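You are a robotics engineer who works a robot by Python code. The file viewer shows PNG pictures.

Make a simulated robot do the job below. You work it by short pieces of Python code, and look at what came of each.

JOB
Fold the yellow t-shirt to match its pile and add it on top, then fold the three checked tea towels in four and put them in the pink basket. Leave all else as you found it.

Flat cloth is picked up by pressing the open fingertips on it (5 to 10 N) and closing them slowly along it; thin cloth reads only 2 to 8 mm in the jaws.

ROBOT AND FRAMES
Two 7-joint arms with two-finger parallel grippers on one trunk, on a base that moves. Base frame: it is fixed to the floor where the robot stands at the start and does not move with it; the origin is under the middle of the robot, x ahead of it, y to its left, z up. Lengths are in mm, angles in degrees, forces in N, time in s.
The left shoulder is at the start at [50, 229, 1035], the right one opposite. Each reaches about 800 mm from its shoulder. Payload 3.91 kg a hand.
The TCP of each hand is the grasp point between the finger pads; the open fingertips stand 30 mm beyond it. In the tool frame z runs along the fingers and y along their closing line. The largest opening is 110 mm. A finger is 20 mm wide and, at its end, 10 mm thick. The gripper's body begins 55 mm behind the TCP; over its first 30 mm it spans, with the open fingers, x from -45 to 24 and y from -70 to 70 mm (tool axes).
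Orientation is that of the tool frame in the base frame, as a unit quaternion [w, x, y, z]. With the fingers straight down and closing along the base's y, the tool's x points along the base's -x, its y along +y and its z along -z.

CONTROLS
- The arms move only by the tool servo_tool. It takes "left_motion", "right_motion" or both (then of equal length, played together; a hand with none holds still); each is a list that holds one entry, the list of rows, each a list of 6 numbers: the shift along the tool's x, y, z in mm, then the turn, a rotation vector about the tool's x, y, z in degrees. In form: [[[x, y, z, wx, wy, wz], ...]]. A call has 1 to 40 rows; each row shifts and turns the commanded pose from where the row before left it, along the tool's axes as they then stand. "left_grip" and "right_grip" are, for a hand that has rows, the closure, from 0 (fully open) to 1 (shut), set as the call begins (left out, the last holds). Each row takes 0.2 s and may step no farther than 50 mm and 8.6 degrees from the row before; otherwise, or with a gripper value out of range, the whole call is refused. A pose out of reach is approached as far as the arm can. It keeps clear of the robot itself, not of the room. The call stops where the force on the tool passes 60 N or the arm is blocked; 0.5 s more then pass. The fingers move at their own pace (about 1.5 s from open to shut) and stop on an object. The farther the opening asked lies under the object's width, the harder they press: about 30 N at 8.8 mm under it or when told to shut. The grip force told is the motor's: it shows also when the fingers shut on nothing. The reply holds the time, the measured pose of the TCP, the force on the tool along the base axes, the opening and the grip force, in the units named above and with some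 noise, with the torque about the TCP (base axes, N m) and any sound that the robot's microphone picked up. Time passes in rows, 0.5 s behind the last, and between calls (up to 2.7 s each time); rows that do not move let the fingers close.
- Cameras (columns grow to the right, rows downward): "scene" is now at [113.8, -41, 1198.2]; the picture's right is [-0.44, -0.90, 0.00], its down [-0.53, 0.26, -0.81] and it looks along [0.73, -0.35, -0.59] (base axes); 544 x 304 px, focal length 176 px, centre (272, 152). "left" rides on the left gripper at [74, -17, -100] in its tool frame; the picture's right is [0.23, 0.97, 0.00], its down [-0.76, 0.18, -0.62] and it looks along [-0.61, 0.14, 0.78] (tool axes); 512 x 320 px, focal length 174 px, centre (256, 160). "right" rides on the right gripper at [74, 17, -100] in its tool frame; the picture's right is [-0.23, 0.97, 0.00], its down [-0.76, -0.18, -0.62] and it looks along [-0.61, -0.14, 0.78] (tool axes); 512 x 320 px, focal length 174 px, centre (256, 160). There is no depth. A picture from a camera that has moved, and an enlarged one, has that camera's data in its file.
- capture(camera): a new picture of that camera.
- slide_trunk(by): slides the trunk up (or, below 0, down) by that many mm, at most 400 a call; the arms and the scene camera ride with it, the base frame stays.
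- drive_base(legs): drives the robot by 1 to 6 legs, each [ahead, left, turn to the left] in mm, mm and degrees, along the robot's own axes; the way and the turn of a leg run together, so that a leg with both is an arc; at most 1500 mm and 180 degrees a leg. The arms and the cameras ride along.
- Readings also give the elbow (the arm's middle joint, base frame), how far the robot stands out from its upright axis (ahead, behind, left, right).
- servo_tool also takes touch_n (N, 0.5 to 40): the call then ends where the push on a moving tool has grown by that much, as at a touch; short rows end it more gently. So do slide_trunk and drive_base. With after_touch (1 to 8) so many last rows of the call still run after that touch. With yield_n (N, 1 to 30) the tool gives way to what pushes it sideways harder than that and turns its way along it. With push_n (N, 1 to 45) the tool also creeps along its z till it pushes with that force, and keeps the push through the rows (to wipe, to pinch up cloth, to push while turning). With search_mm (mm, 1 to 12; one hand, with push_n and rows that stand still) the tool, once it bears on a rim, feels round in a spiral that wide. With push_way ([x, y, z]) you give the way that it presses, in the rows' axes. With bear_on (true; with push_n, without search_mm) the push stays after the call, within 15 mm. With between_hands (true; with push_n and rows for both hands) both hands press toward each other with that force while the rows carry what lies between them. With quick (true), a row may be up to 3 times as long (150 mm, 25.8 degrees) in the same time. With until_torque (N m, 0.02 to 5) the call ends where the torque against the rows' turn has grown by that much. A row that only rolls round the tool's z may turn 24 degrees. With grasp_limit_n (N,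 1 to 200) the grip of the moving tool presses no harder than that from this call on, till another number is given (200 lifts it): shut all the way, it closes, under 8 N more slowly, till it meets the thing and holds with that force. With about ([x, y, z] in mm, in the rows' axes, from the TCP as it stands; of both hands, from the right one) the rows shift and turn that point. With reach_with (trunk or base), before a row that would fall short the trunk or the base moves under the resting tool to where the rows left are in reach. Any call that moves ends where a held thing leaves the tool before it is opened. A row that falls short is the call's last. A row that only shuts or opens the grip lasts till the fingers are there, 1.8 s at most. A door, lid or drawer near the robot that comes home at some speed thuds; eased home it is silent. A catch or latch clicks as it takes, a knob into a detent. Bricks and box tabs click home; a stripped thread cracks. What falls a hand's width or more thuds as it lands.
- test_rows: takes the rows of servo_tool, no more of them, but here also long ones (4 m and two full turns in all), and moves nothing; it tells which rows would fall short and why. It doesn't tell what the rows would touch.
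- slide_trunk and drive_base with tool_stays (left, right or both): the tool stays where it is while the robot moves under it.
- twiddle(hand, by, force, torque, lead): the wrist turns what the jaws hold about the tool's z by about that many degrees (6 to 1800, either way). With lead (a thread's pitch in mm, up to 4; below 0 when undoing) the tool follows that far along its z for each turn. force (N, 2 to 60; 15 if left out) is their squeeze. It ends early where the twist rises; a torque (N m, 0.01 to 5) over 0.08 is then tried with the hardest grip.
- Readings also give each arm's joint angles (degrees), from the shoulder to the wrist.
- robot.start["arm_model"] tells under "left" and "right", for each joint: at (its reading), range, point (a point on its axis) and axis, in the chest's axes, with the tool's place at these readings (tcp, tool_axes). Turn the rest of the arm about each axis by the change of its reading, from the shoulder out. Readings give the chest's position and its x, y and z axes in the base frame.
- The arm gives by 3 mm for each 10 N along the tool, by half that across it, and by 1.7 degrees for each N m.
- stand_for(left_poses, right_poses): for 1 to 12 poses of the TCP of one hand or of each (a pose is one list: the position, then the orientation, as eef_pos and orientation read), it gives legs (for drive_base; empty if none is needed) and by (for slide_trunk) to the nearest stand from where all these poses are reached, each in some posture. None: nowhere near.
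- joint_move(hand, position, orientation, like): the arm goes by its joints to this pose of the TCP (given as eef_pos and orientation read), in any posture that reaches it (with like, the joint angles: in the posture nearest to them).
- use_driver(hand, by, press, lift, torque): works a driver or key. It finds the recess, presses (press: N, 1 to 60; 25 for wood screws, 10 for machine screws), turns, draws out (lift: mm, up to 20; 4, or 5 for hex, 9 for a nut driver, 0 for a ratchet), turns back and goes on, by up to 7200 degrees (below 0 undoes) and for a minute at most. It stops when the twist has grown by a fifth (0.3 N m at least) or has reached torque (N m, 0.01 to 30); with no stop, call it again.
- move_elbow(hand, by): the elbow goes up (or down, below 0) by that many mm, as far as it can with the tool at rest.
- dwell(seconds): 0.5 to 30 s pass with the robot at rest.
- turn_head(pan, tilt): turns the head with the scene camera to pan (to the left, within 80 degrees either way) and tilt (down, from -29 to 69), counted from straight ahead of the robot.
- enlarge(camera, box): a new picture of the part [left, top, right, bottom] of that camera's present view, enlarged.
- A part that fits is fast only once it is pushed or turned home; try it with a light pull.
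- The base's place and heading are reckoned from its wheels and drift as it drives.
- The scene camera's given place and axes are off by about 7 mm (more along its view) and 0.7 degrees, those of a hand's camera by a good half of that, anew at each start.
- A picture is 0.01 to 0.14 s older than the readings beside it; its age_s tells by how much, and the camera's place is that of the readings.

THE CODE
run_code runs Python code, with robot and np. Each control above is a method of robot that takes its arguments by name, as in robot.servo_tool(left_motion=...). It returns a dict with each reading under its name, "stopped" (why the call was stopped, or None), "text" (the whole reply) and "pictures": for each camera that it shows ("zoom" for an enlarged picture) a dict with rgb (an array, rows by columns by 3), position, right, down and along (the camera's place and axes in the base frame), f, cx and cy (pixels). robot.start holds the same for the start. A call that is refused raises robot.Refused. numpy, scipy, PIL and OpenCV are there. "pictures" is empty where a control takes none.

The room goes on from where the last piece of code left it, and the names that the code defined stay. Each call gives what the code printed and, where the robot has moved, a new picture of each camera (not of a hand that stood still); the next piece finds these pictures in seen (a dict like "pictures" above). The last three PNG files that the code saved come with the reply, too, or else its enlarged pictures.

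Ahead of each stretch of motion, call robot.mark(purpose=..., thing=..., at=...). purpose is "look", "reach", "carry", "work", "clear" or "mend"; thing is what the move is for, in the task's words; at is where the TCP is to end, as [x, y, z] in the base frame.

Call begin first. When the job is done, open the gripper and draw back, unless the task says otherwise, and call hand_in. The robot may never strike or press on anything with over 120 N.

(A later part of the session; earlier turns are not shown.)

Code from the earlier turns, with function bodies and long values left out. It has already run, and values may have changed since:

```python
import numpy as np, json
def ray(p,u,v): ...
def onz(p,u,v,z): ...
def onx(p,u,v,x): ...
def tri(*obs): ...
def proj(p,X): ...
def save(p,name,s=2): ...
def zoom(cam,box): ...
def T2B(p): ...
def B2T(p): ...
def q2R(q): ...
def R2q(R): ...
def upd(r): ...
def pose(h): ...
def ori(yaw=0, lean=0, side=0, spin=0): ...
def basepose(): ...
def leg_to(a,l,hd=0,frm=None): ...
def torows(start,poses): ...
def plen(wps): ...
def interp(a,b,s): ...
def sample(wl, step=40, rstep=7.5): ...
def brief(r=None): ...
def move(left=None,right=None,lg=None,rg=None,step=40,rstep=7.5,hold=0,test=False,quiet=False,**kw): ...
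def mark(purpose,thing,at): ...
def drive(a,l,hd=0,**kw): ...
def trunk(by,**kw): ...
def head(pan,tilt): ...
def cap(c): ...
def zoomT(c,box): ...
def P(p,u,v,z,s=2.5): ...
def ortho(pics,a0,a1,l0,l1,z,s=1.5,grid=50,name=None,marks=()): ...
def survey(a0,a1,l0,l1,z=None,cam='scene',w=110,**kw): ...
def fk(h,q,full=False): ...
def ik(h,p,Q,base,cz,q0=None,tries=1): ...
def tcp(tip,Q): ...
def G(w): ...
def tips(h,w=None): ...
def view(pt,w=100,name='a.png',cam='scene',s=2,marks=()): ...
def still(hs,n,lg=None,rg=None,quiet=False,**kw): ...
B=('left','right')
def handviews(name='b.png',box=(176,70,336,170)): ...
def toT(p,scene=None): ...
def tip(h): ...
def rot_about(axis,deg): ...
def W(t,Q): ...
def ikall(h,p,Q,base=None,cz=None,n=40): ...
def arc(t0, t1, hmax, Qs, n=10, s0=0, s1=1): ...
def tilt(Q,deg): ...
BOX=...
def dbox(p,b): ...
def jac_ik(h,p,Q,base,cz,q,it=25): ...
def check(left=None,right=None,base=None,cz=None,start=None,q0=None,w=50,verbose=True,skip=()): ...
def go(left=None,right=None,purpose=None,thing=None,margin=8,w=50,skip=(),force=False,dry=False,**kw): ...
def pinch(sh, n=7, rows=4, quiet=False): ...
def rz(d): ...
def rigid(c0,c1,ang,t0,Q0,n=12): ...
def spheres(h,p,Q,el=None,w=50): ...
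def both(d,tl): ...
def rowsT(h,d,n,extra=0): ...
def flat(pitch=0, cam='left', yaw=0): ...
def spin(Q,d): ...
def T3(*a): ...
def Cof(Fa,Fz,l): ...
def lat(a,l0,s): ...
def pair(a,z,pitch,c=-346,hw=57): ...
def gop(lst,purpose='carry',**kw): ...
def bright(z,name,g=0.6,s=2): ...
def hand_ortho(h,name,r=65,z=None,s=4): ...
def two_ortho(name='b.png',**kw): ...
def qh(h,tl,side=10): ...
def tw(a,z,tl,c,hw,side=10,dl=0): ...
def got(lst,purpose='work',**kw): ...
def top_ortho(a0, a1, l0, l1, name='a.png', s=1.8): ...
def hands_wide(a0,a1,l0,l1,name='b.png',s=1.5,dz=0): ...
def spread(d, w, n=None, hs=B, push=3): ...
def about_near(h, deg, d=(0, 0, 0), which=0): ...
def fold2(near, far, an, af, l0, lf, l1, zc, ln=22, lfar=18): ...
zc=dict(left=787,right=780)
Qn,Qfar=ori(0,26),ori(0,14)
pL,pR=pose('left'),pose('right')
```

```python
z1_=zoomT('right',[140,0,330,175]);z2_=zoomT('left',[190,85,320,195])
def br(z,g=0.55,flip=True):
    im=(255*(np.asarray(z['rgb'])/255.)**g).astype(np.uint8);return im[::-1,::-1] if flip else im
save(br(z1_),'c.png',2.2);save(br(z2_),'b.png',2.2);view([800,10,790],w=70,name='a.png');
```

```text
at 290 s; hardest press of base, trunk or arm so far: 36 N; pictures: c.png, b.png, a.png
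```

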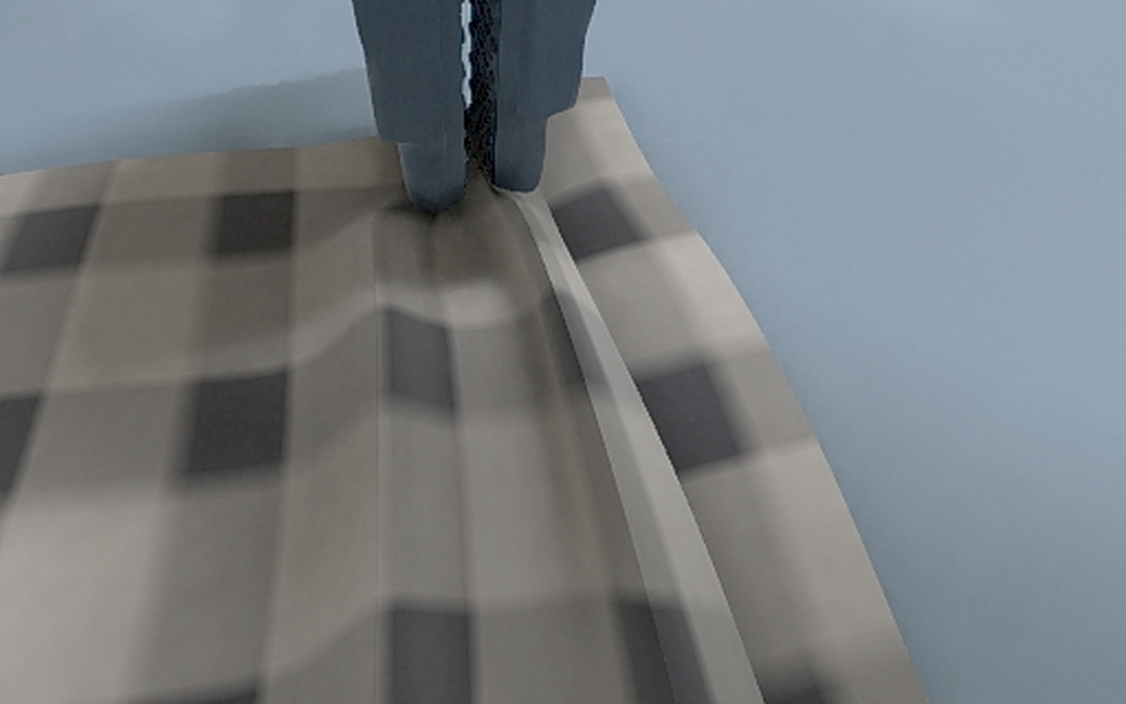

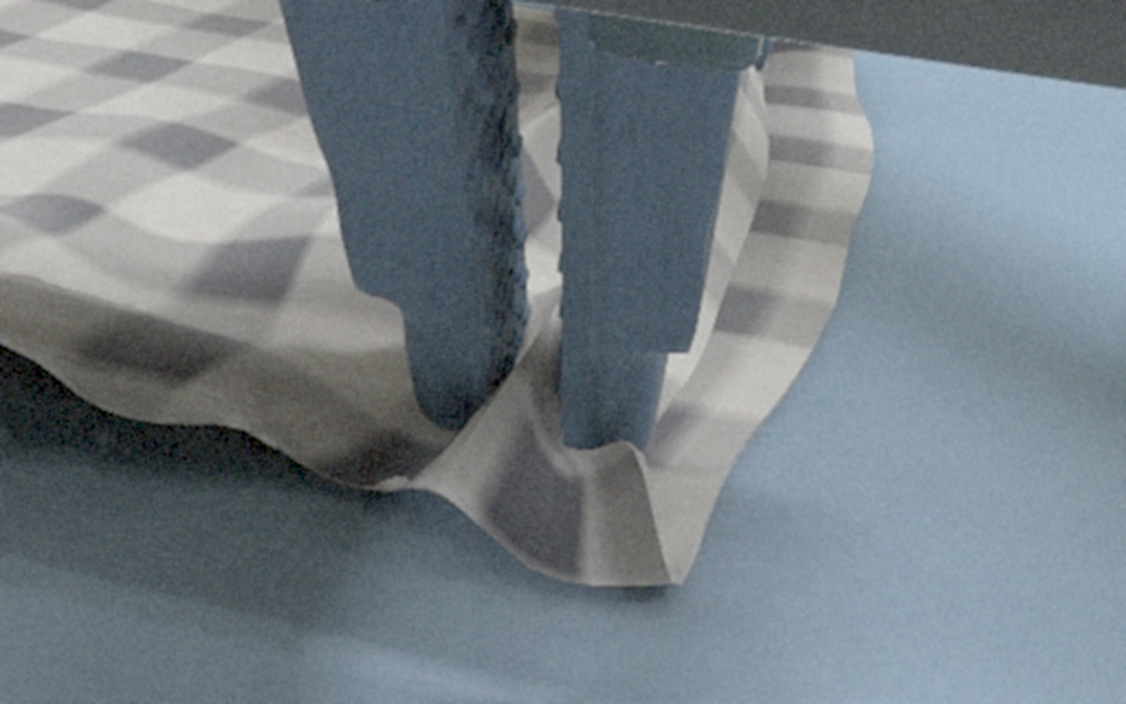

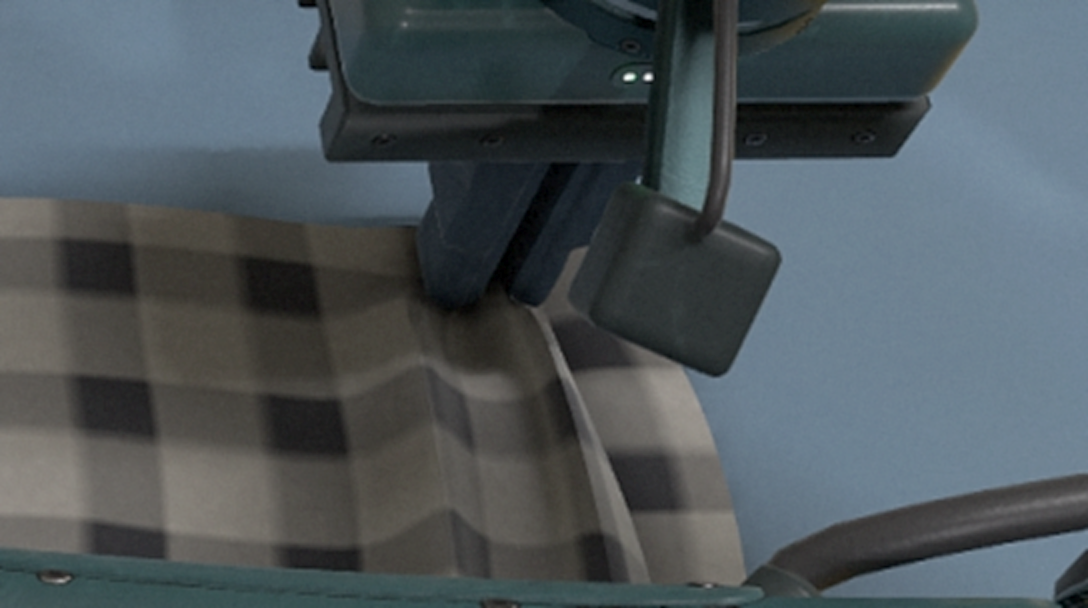

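```python
tL,tR=tip('left'),tip('right')
go([W(tL+[0,20,28],Qn)],[W(tR+[0,20,28],Qfar)],'work',w=6,step=12,margin=5)
z1_=zoomT('right',[120,0,380,175]);z2_=zoomT('left',[160,50,350,195])
save(br(z1_),'c.png',2.2);save(br(z2_),'b.png',2.2);view([800,10,790],w=80,name='a.png');
```

```text
check n=2 [(22, ('arms', '', ''), 0)] ik {'l': (0, [64, -13, -84, 95, 39, -108, 97]), 'r': (0, [60, 31, -59, 94, 54, -96, 50])}
t 291.1
 l [626.2  51.7 840.4] z->[ 0.44  0.01 -0.9 ] F[-0.2  0.   0. ] w2.1 g30 j[  67  -13  -87   95   42 -106  100]
 r [808.8  42.3 834.1] z->[ 0.24 -0.   -0.97] F[-1.1 -0.2  0. ] w2.3 g30 j[ 59  32 -59  94  53 -96  49]
 base [279.6 202.1  -0.5] chest z 1083
 left joints allow a turn about the tool's z of: [290.0, -90.0] | right joints allow a turn about the tool's z of: [140.0, -230.0] | hardest press of base, trunk or arm so far: 36 N | stops so far: 1
at 291 s; hardest press of base, trunk or arm so far: 36 N; pictures: scene, right, left, c.png, b.png, a.png
```

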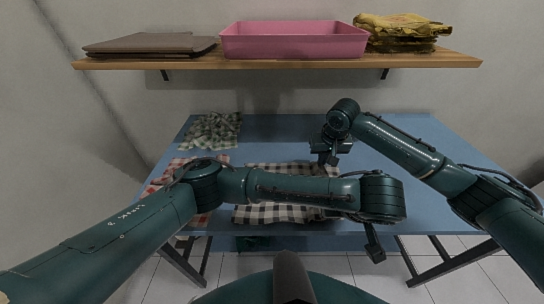

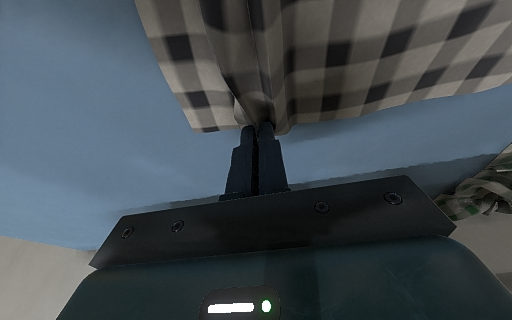

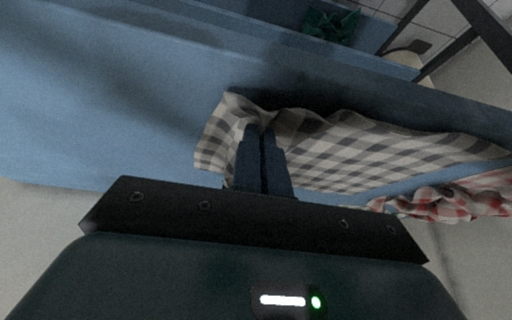

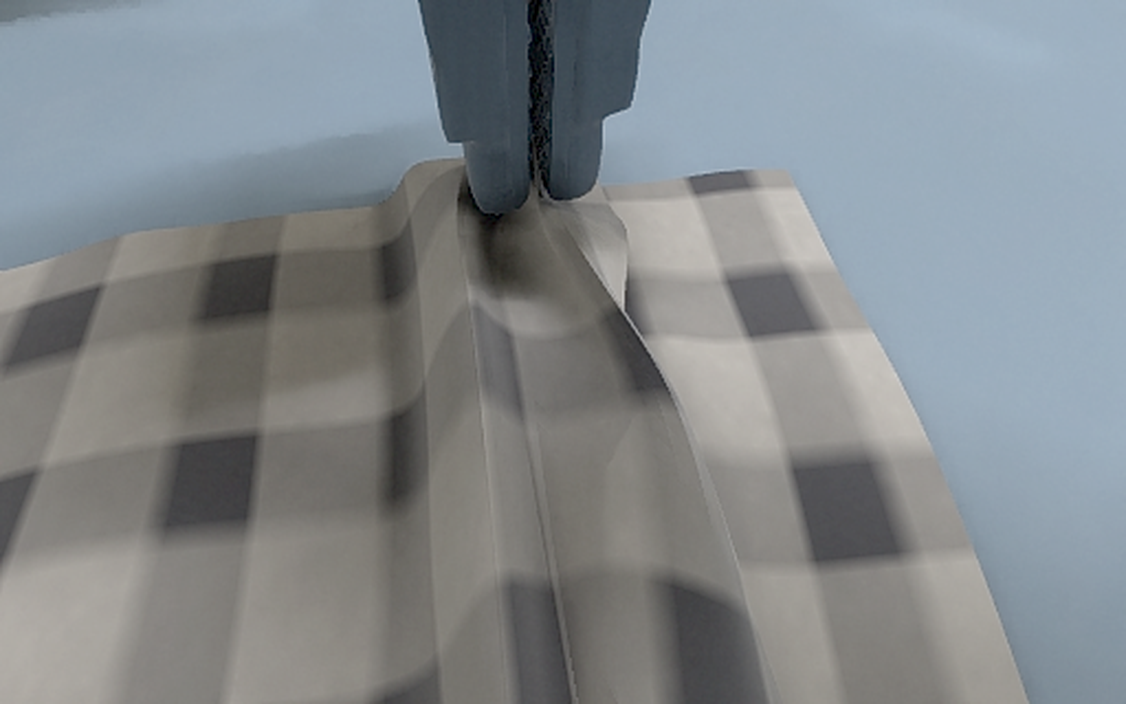

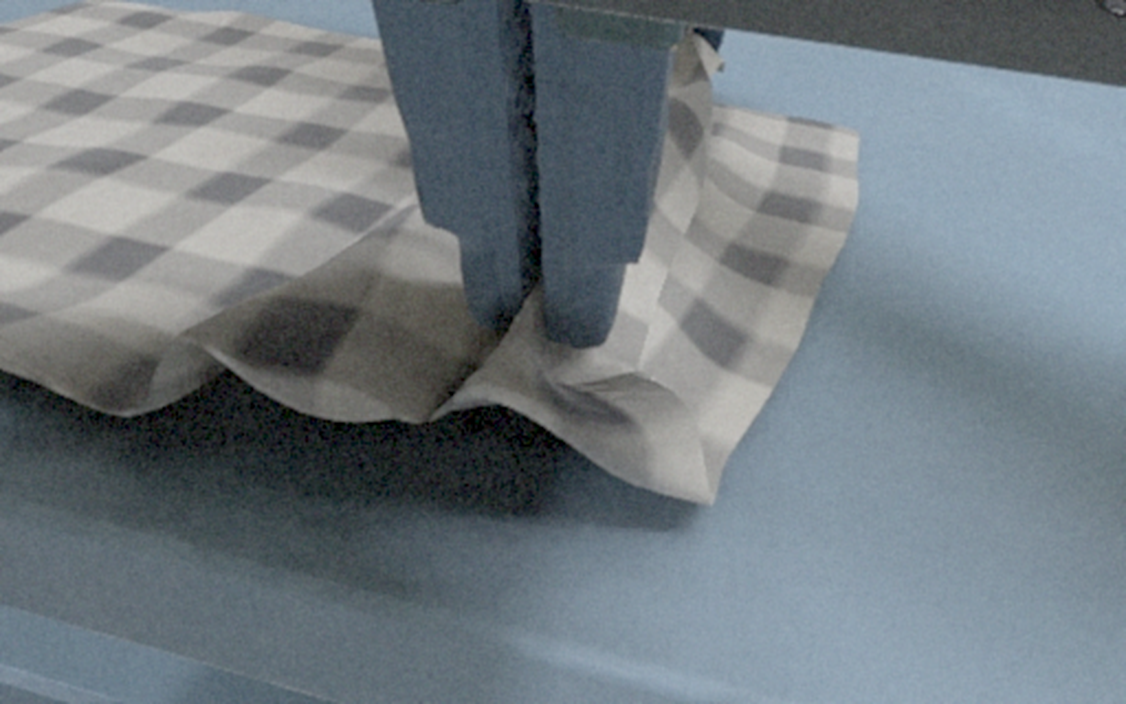

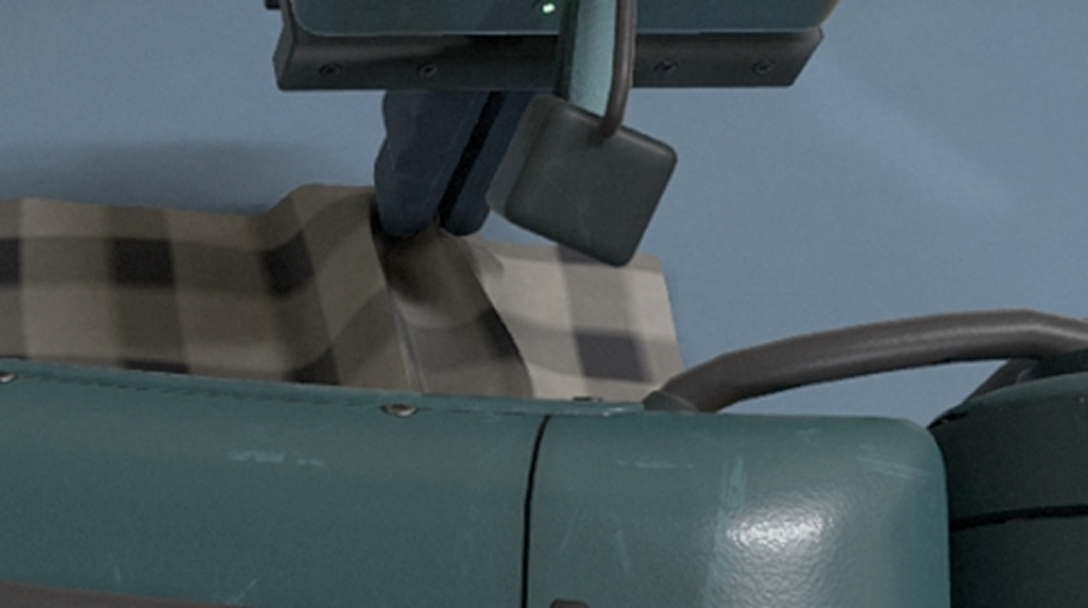

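```python
go([W(tL+[0,4,9],Qn)],[W(tR+[0,6,9],Qfar)],'mend',w=6,step=12,margin=5,quiet=True)
go([W(tL+[0,-4,17],Qn)],[W(tR+[0,-2,17],Qfar)],None,w=62,step=4,margin=5,lg=G(62),rg=G(62),hold=2)
two_ortho(r=70,s=4.5);z1_=zoomT('right',[120,0,380,175]);z2_=zoomT('left',[160,50,350,195])
save(br(z1_),'c.png',2.2);save(br(z2_),'a.png',2.2)
```

```text
check n=1 [(19, ('arms', '', ''), 0)] ik {'l': (0, [66, -15, -88, 91, 41, -103, 99]), 'r': (0, [57, 33, -59, 94, 53, -93, 48])}
 check n=1 [(16, ('arms', '', ''), 0)] ik {'l': (0, [66, -17, -88, 89, 41, -104, 99]), 'r': (0, [58, 34, -58, 95, 54, -94, 48])}
t 293.4
 l [627.1  26.8 832.6] z->[ 0.43 -0.   -0.9 ] F[-1.   0.2  0.1] w61.8 g0 j[  66  -17  -87   88   41 -103   98]
 r [808.6  20.1 827.6] z->[ 0.24 -0.   -0.97] F[-0.  -0.2 -0.1] w62.0 g0 j[ 58  34 -58  94  54 -94  48]
 base [279.6 202.1  -0.5] chest z 1083
 left joints allow a turn about the tool's z of: [290.0, -90.0] | right joints allow a turn about the tool's z of: [140.0, -230.0] | hardest press of base, trunk or arm so far: 36 N | stops so far: 1
at 293 s; hardest press of base, trunk or arm so far: 36 N; pictures: scene, right, left, b.png, c.png, a.png
```

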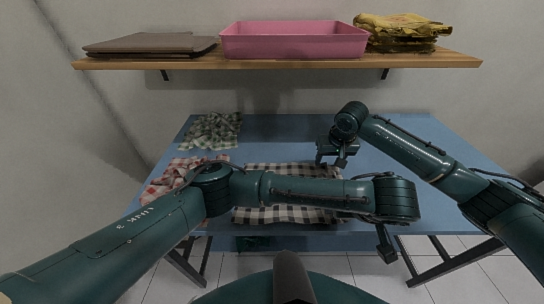

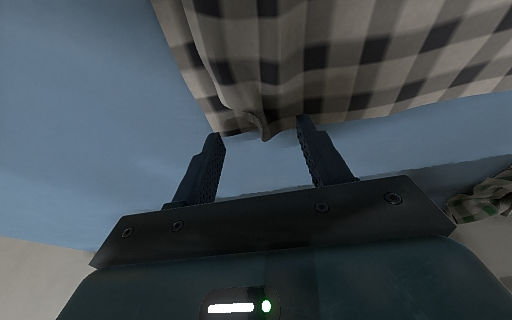

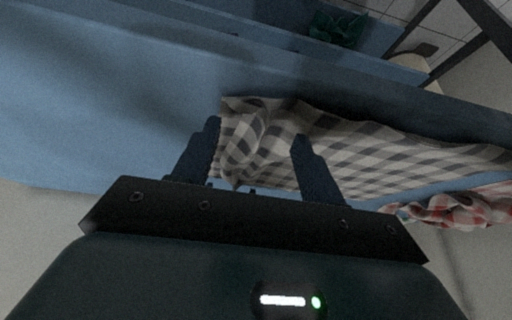

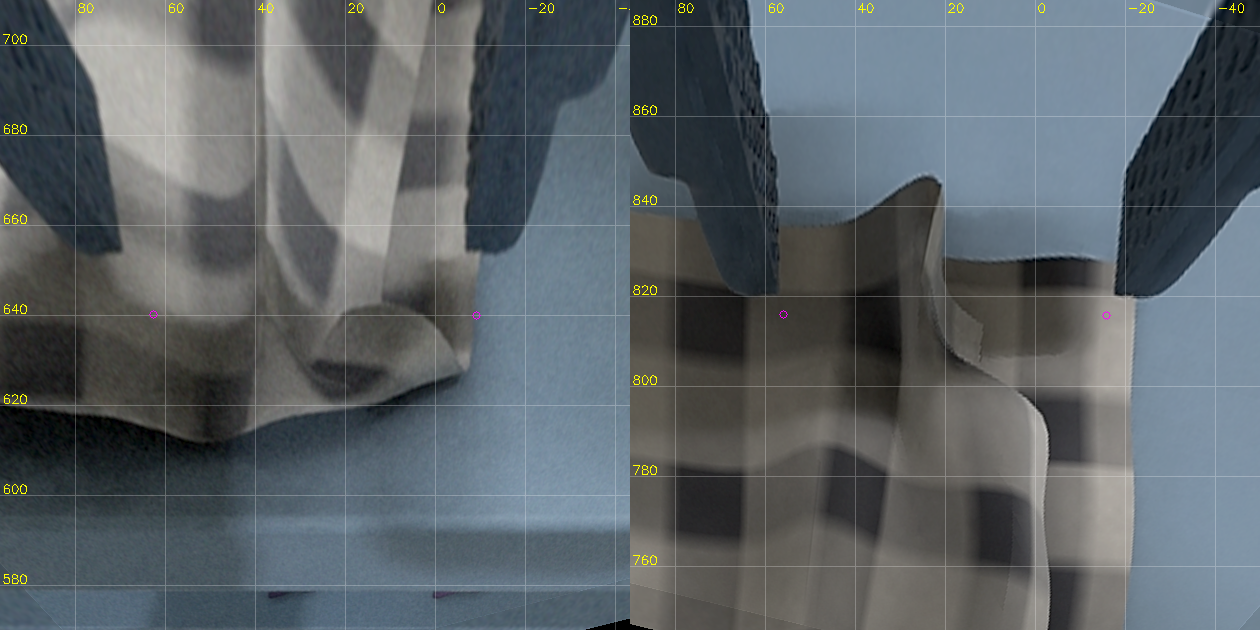

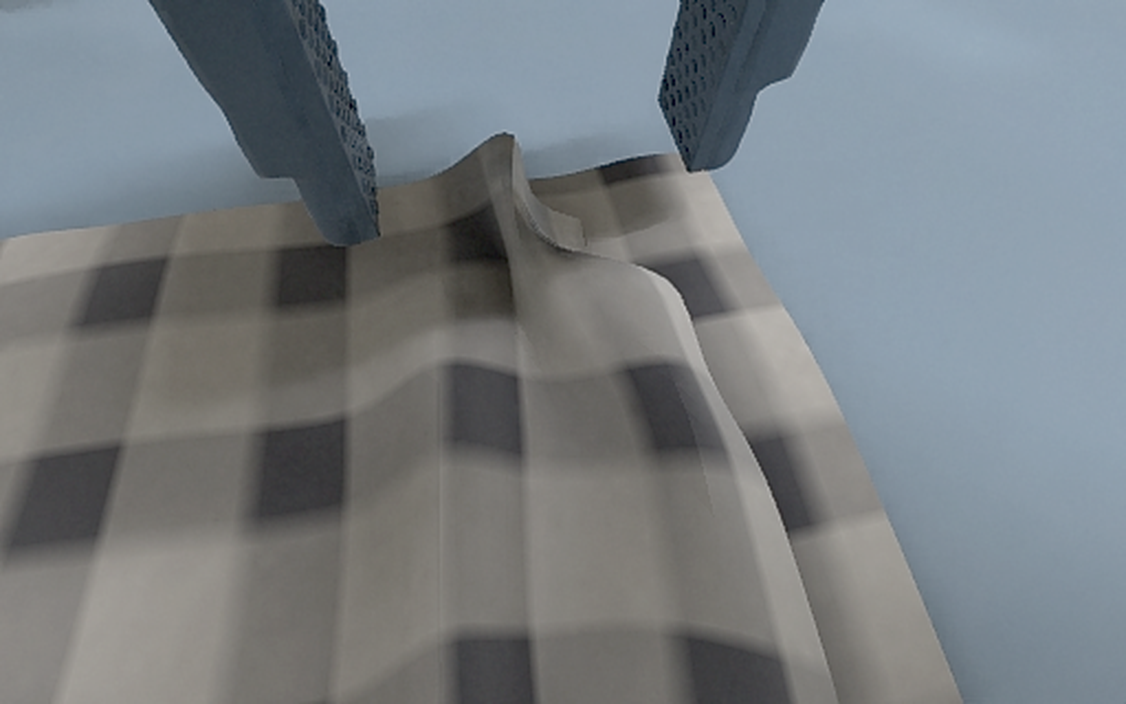

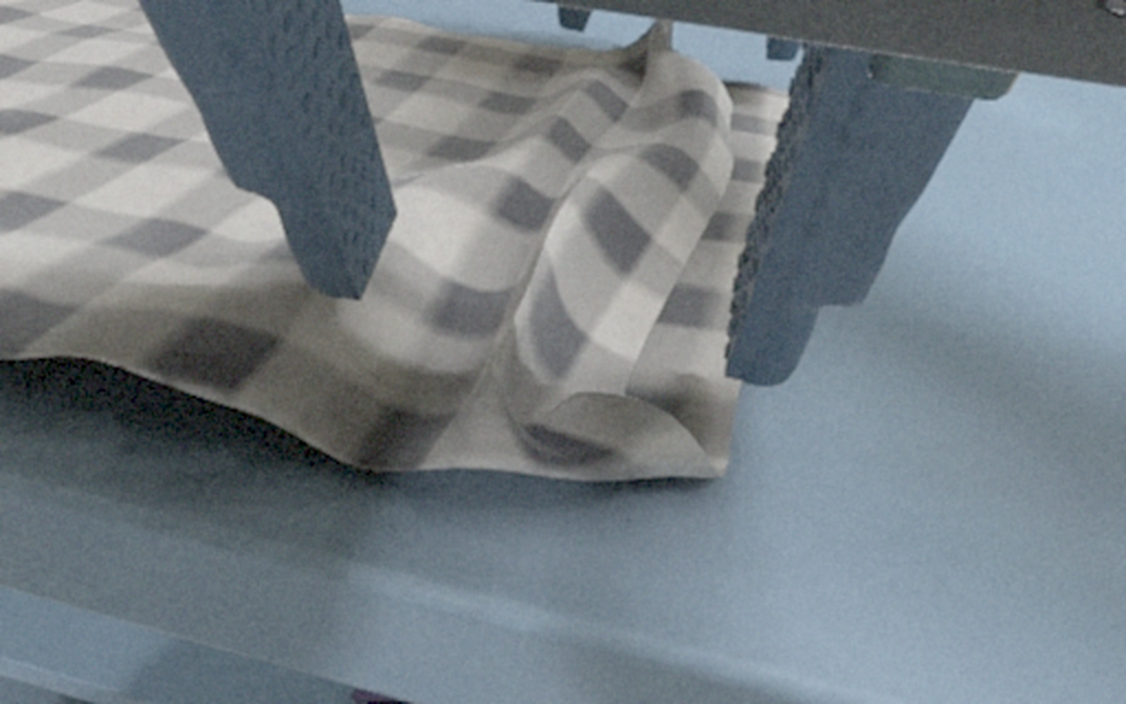

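```python
import inspect
print(tips('left'),tips('right'))
```

```text
[array([640.06839706,  -9.15395578, 805.59623337]), array([640.25145732,  62.64580077, 805.5581831 ])] [array([815.73787689, -15.99740991, 798.63683116]), array([815.99067231,  56.00166621, 798.37390153])]
at 293 s; hardest press of base, trunk or arm so far: 36 N; pictures: none, as the robot has not moved
```

```python
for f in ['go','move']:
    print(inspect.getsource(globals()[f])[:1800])
print(BOX)
top_ortho(580,900,-100,380)
hands_wide(580,880,-80,140,s=2)
```

```text
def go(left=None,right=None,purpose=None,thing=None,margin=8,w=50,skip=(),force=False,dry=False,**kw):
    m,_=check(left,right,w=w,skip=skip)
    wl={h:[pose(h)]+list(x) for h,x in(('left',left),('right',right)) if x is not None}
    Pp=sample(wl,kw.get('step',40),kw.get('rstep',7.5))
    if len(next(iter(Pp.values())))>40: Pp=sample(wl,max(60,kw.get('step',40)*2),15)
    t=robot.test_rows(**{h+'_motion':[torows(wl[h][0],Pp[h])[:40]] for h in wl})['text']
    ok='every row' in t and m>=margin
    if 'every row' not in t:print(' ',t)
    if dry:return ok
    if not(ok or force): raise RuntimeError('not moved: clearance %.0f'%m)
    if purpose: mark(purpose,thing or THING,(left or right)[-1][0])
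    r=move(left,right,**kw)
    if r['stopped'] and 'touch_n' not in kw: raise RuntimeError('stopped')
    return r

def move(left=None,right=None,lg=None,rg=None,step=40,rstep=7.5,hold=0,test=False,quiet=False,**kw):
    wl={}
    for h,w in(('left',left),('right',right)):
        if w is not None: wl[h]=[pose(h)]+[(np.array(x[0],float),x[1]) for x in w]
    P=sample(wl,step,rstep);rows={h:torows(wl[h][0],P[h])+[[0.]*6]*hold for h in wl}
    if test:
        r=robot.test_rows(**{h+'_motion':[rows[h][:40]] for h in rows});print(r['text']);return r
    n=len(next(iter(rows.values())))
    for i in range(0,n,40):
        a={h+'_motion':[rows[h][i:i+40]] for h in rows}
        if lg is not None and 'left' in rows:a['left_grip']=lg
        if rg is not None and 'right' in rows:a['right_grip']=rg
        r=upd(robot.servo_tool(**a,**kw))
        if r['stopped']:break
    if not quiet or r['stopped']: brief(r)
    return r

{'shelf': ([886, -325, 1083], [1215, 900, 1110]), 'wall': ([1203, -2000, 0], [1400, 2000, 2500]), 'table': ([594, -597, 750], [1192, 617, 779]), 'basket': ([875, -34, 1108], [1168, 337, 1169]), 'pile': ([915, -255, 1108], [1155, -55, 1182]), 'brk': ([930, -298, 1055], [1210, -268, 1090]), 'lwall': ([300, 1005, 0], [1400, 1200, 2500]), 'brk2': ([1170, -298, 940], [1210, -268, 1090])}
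at 293 s; hardest press of base, trunk or arm so far: 36 N; pictures: a.png, b.png
```

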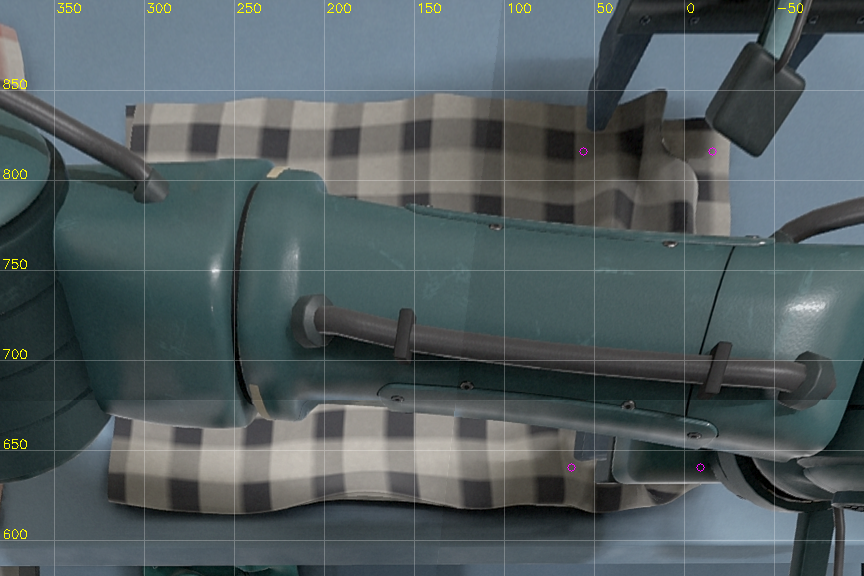

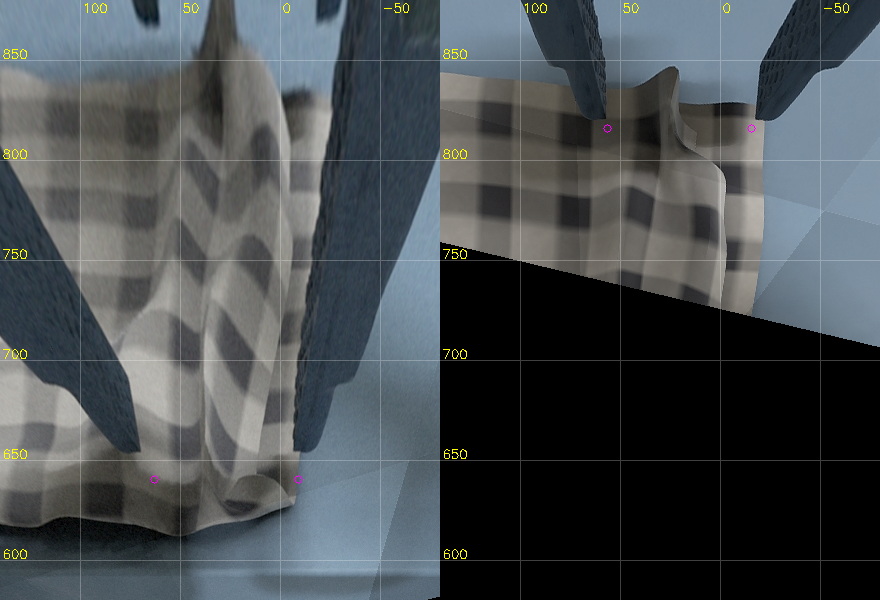

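```python
Qn=ori(0,26);Qfar=ori(0,14)
go([W([648,32,800],Qn),W([650,32,793],Qn)],[W([814,18,792],Qfar),W([814,18,785],Qfar)],'reach',w=31,step=10)
still(B,4,push_n=8)
r=pinch({'left':[0,28,0],'right':[0,28,0]},n=8,rows=5)
print(tip('left'),tip('right'))
handviews()
```

```text
check n=1 [(15, ('arms', '', ''), 0)] ik {'l': (0, [66, -15, -88, 88, 40, -102, 98]), 'r': (0, [56, 35, -58, 94, 53, -92, 47])}
t 294.2
 l [636.8  32.2 819.4] z->[ 0.44  0.   -0.9 ] F[-1.4  0.3  0.4] w61.8 g0 j[  66  -15  -88   88   40 -101   97]
 r [807.2  17.8 813.3] z->[ 0.24  0.   -0.97] F[-0.3 -0.2  0.2] w62.0 g0 j[ 56  35 -58  94  53 -92  47]
 base [279.6 202.1  -0.5] chest z 1083
 left joints allow a turn about the tool's z of: [290.0, -90.0] | right joints allow a turn about the tool's z of: [140.0, -230.0] | hardest press of base, trunk or arm so far: 36 N | stops so far: 1
t 295.2
 l [639.3  31.8 815. ] z->[ 0.44 -0.   -0.9 ] F[-3.6  1.9  9.2] w61.8 g0 j[  65  -15  -89   87   39 -100   97]
 r [808.7  18.1 809.4] z->[ 0.25 -0.   -0.97] F[-2.3 -1.   7.8] w62.0 g0 j[ 56  35 -58  93  52 -91  47]
 base [279.5 202.   -0.5] chest z 1084
 left joints allow a turn about the tool's z of: [280.0, -100.0] | right joints allow a turn about the tool's z of: [140.0, -230.0] | hardest press of base, trunk or arm so far: 36 N | stops so far: 1
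t 298.6
 l [640.6  58.1 815.4] z->[ 0.45 -0.01 -0.89] F[ 0.6 -2.   8.1] w4.0 g30 j[  65  -10  -88   94   39 -102   98]
 r [809.2  45.1 809.4] z->[ 0.24  0.   -0.97] F[-2.  -2.9  9.1] w4.3 g30 j[ 57  31 -59  92  51 -93  49]
 base [279.7 202.   -0.5] chest z 1084
 left joints allow a turn about the tool's z of: [290.0, -100.0] | right joints allow a turn about the tool's z of: [140.0, -230.0] | hardest press of base, trunk or arm so far: 36 N | stops so far: 1
[654.06232643  57.86049945 788.59045188] [816.58202241  45.18802536 780.3125311 ]
at 299 s; hardest press of base, trunk or arm so far: 36 N; pictures: scene, right, left, b.png
```

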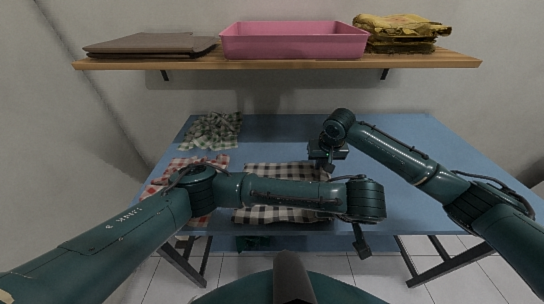

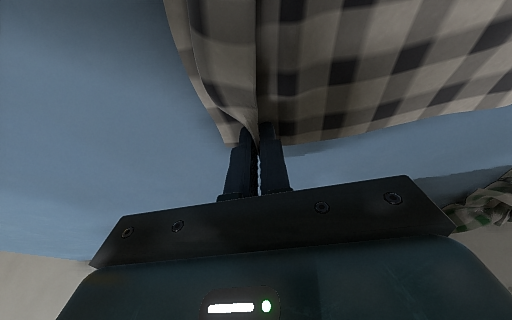

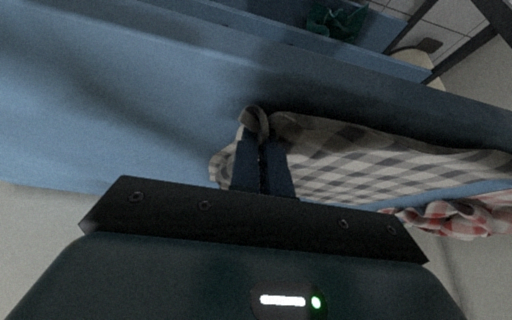

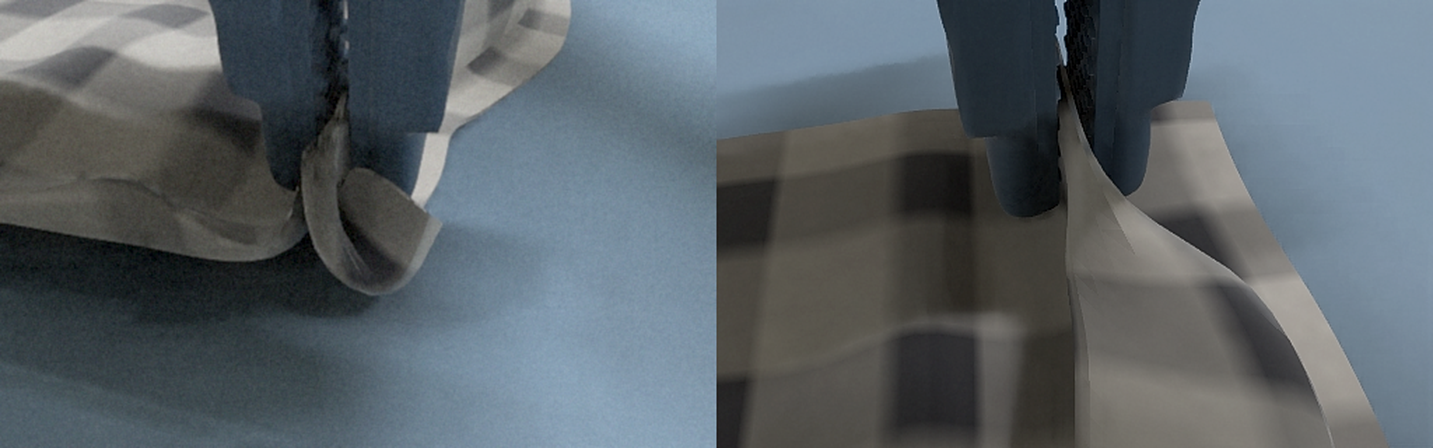

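```python
r=go([W([652,66,804],Qn),W([652,84,828],Qn)],[W([816,55,797],Qfar),W([816,78,822],Qfar)],'work',w=4,step=14)
handviews(box=(156,40,356,165))
view([730,30,790],w=110)
```

```text
check n=3 [(17, ('arms', '', ''), 0)] ik {'l': (0, [67, -6, -84, 102, 43, -108, 98]), 'r': (0, [61, 26, -59, 93, 52, -99, 53])}
t 299.9
 l [639.5  86.2 850.6] z->[ 0.43  0.01 -0.9 ] F[-1. -0.  0.] w3.9 g30 j[  70   -6  -86  101   46 -105  100]
 r [808.9  78.3 846.9] z->[ 0.24  0.   -0.97] F[-0.5 -0.1  0. ] w3.6 g30 j[ 61  26 -59  92  52 -98  52]
 base [279.6 202.1  -0.5] chest z 1083
 left joints allow a turn about the tool's z of: [290.0, -80.0] | right joints allow a turn about the tool's z of: [140.0, -230.0] | hardest press of base, trunk or arm so far: 36 N | stops so far: 1
at 300 s; hardest press of base, trunk or arm so far: 36 N; pictures: scene, right, left, b.png, a.png
```

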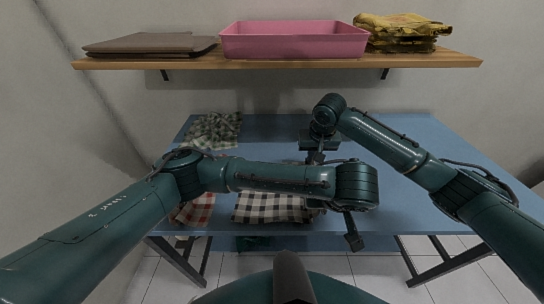

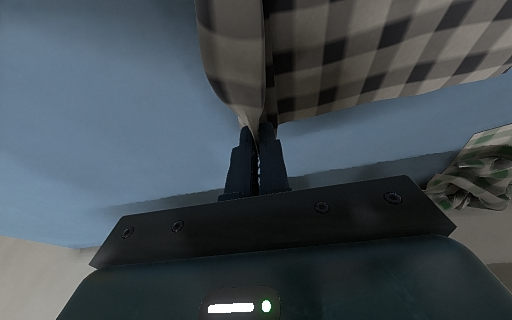

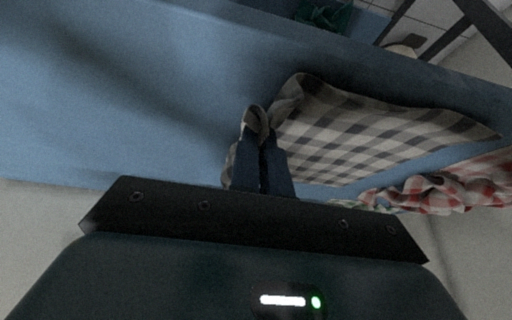

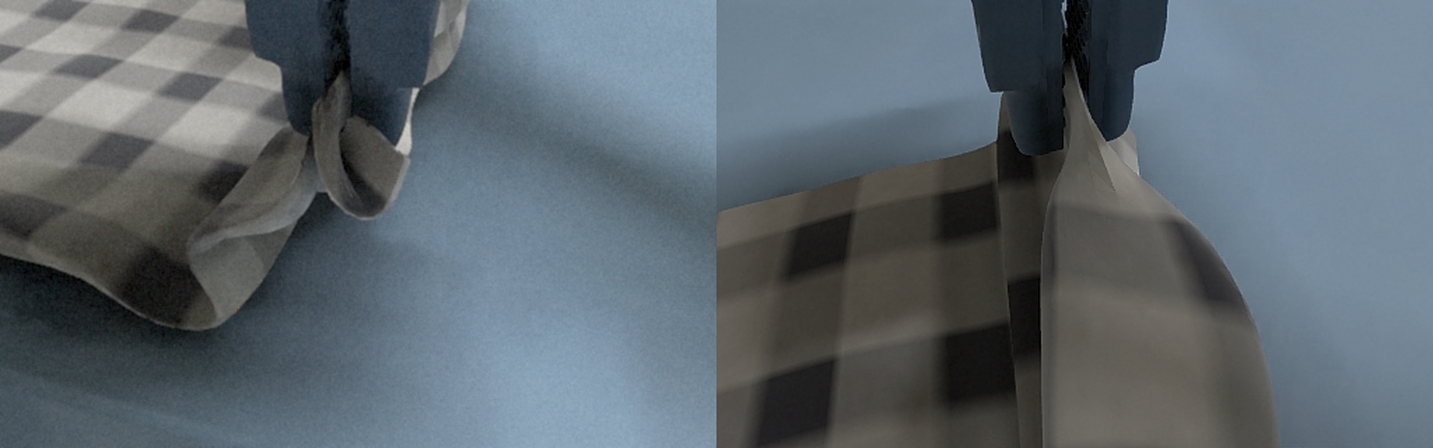

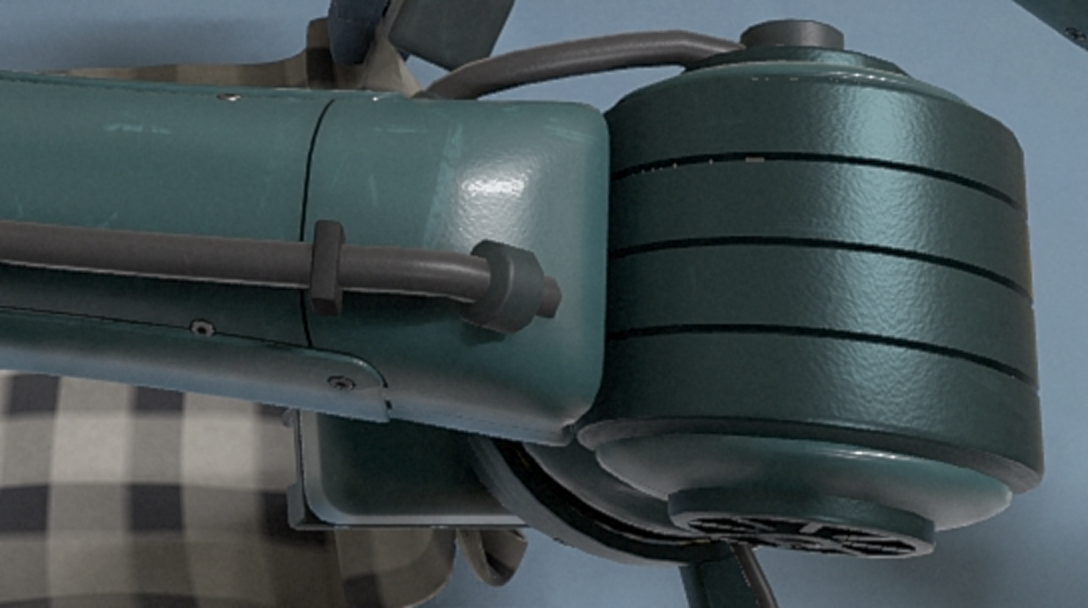

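```python
zc={'left':788.6,'right':780.3}
Lw=[W([650,140,zc['left']+76],Qn),W([650,170,zc['left']+76],Qn),W([650,228,zc['left']+30],Qn),W([650,243,zc['left']+13],Qn)]
Rw=[W([818,134,zc['right']+79],Qfar),W([818,163,zc['right']+79],Qfar),W([818,224,zc['right']+30],Qfar),W([818,239,zc['right']+13],Qfar)]
r=go(Lw,Rw,'work',w=4,step=18)
print(tip('left'),tip('right'))
handviews(box=(156,40,356,165))
hands_wide(580,880,110,350,s=2,dz=4)
```

```text
check n=9 [(17, ('arms', '', ''), 0)] ik {'l': (0, [66, 24, -87, 128, 43, -102, 98]), 'r': (0, [64, 0, -66, 72, 45, -95, 60])}
t 302.8
 l [636.2 242.9 829.1] z->[ 0.44 -0.   -0.9 ] F[ 2.2 -0.7  2.6] w4.0 g30 j[  80   24 -100  128   49  -92  107]
 r [810.  239.4 823.5] z->[ 0.23  0.   -0.97] F[-3.9 -0.3  3.3] w3.6 g30 j[ 64   0 -66  71  45 -95  59]
 base [279.6 202.1  -0.5] chest z 1084
 left joints allow a turn about the tool's z of: [320.0, -90.0] | right joints allow a turn about the tool's z of: [140.0, -240.0] | hardest press of base, trunk or arm so far: 36 N | stops so far: 1
[649.4613794  242.8513461  802.19108336] [817.04559012 239.46134869 794.33914741]
at 303 s; hardest press of base, trunk or arm so far: 36 N; pictures: scene, right, left, b.png
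```

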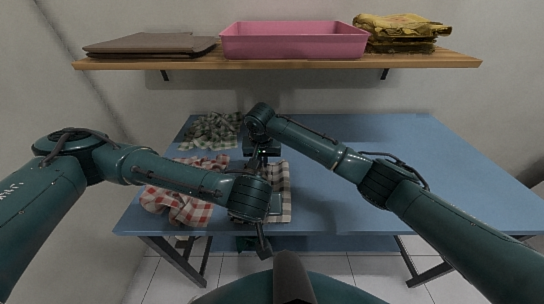

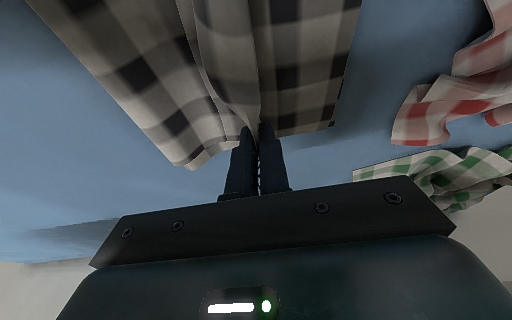

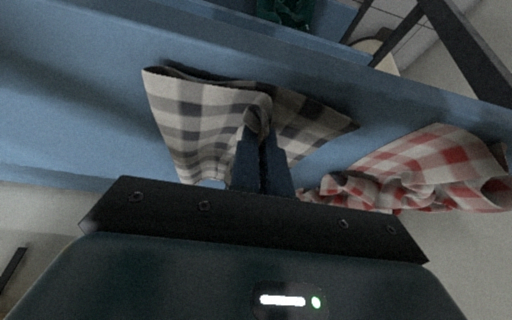

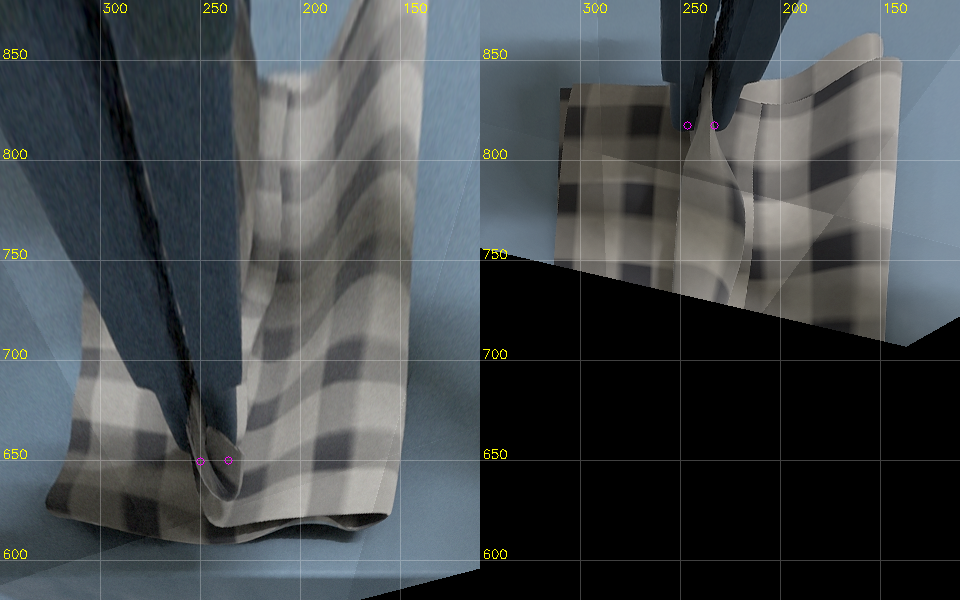

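```python
tl,tr=tip('left'),tip('right')
r=go([W(tl+[0,16,3],Qn)],[W(tr+[0,16,3],Qfar)],'work',w=17,step=5,lg=G(34),rg=G(34),hold=1)
handviews(box=(156,40,356,165))
hands_wide(580,880,110,350,name='a.png',s=2,dz=8)
```

```text
check n=1 [(22, ('arms', '', ''), 0)] ik {'l': (0, [81, 27, -100, 131, 50, -92, 106]), 'r': (0, [65, -2, -66, 69, 45, -95, 60])}
t 304.0
 l [636.2 258.8 831.4] z->[ 0.44  0.   -0.9 ] F[-1.2 -0.1  0.2] w34.1 g0 j[  82   27 -100  130   50  -91  106]
 r [811.3 254.6 824.5] z->[ 0.24 -0.01 -0.97] F[-0.3 -0.2  0. ] w33.5 g0 j[ 65  -2 -66  68  44 -95  60]
 base [279.6 202.1  -0.5] chest z 1083
 left joints allow a turn about the tool's z of: [320.0, -90.0] | right joints allow a turn about the tool's z of: [130.0, -240.0] | hardest press of base, trunk or arm so far: 36 N | stops so far: 1
at 304 s; hardest press of base, trunk or arm so far: 36 N; pictures: scene, right, left, b.png, a.png
```

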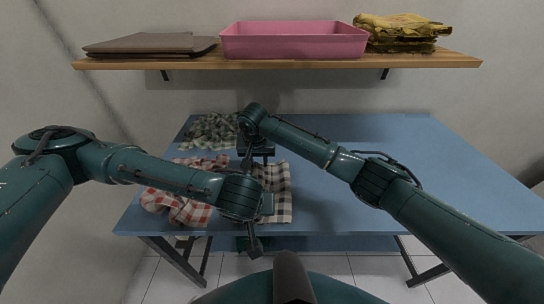

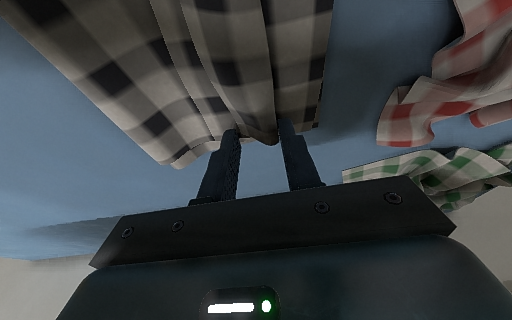

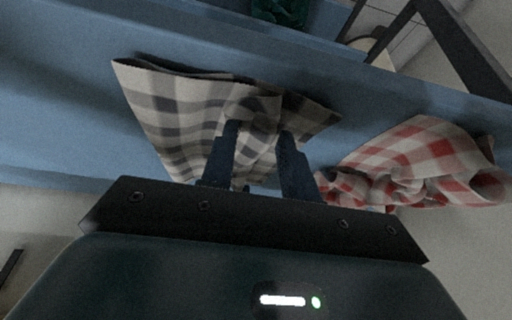

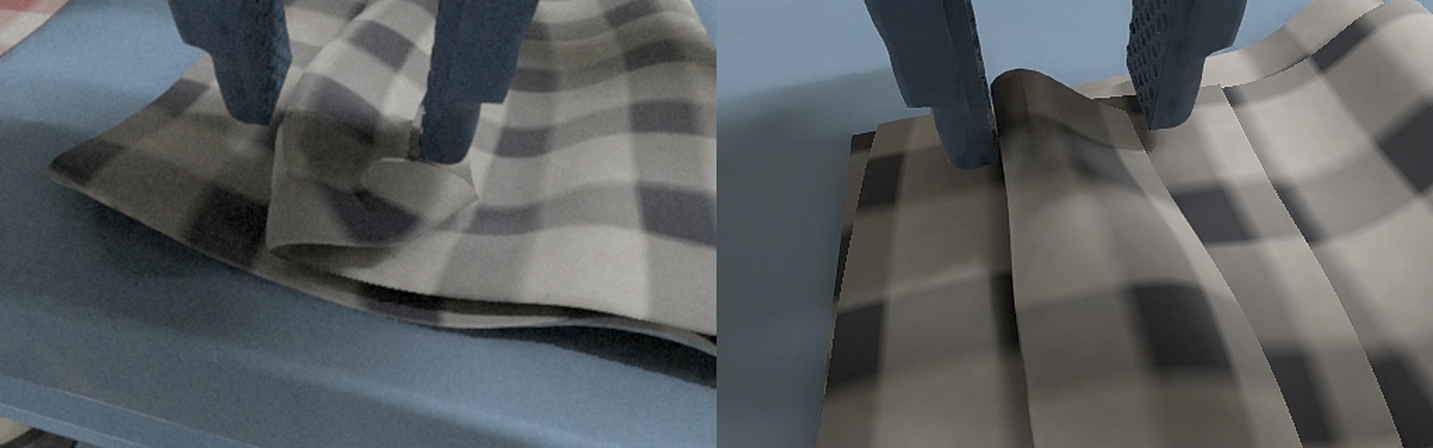

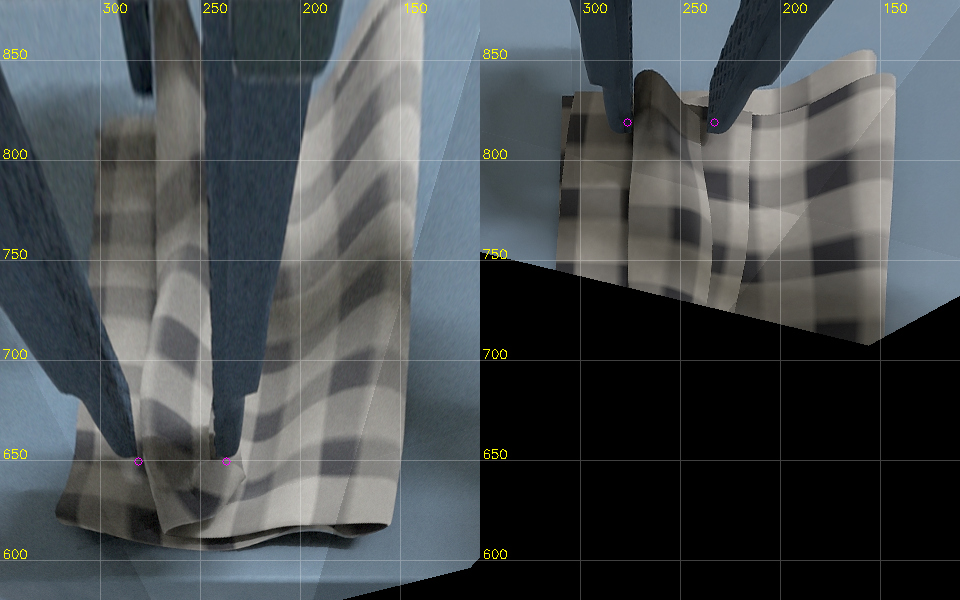

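```python
tl,tr=tip('left'),tip('right');print(tl,tr)
r=go([W(tl+[0,20,-2],Qn),W(tl+[0,62,-4],Qn)],[W(tr+[0,20,-2],Qfar),W(tr+[0,62,-4],Qfar)],'work',w=17,step=10)
handviews(box=(156,40,356,165))
hands_wide(580,880,130,370,name='a.png',s=2,dz=8)
```

```text
[649.37319857 258.81442021 804.42363942] [818.63708173 254.34391648 795.41028557]
 check n=3 [(24, ('arms', '', ''), 0)] ik {'l': (0, [82, 41, -103, 137, 47, -87, 101]), 'r': (0, [67, -14, -67, 54, 43, -91, 60])}
t 305.9
 l [636.3 320.8 827.8] z->[ 0.44  0.   -0.9 ] F[-1.  -0.   0.1] w34.1 g0 j[  82   41 -102  136   47  -87  100]
 r [810.8 316.3 821. ] z->[ 0.24  0.   -0.97] F[-0.2 -0.4  0. ] w33.5 g0 j[ 67 -14 -67  54  42 -91  59]
 base [279.6 202.1  -0.5] chest z 1084
 left joints allow a turn about the tool's z of: [300.0, -110.0] | right joints allow a turn about the tool's z of: [120.0, -240.0] | hardest press of base, trunk or arm so far: 36 N | stops so far: 1
at 306 s; hardest press of base, trunk or arm so far: 36 N; pictures: scene, right, left, b.png, a.png
```

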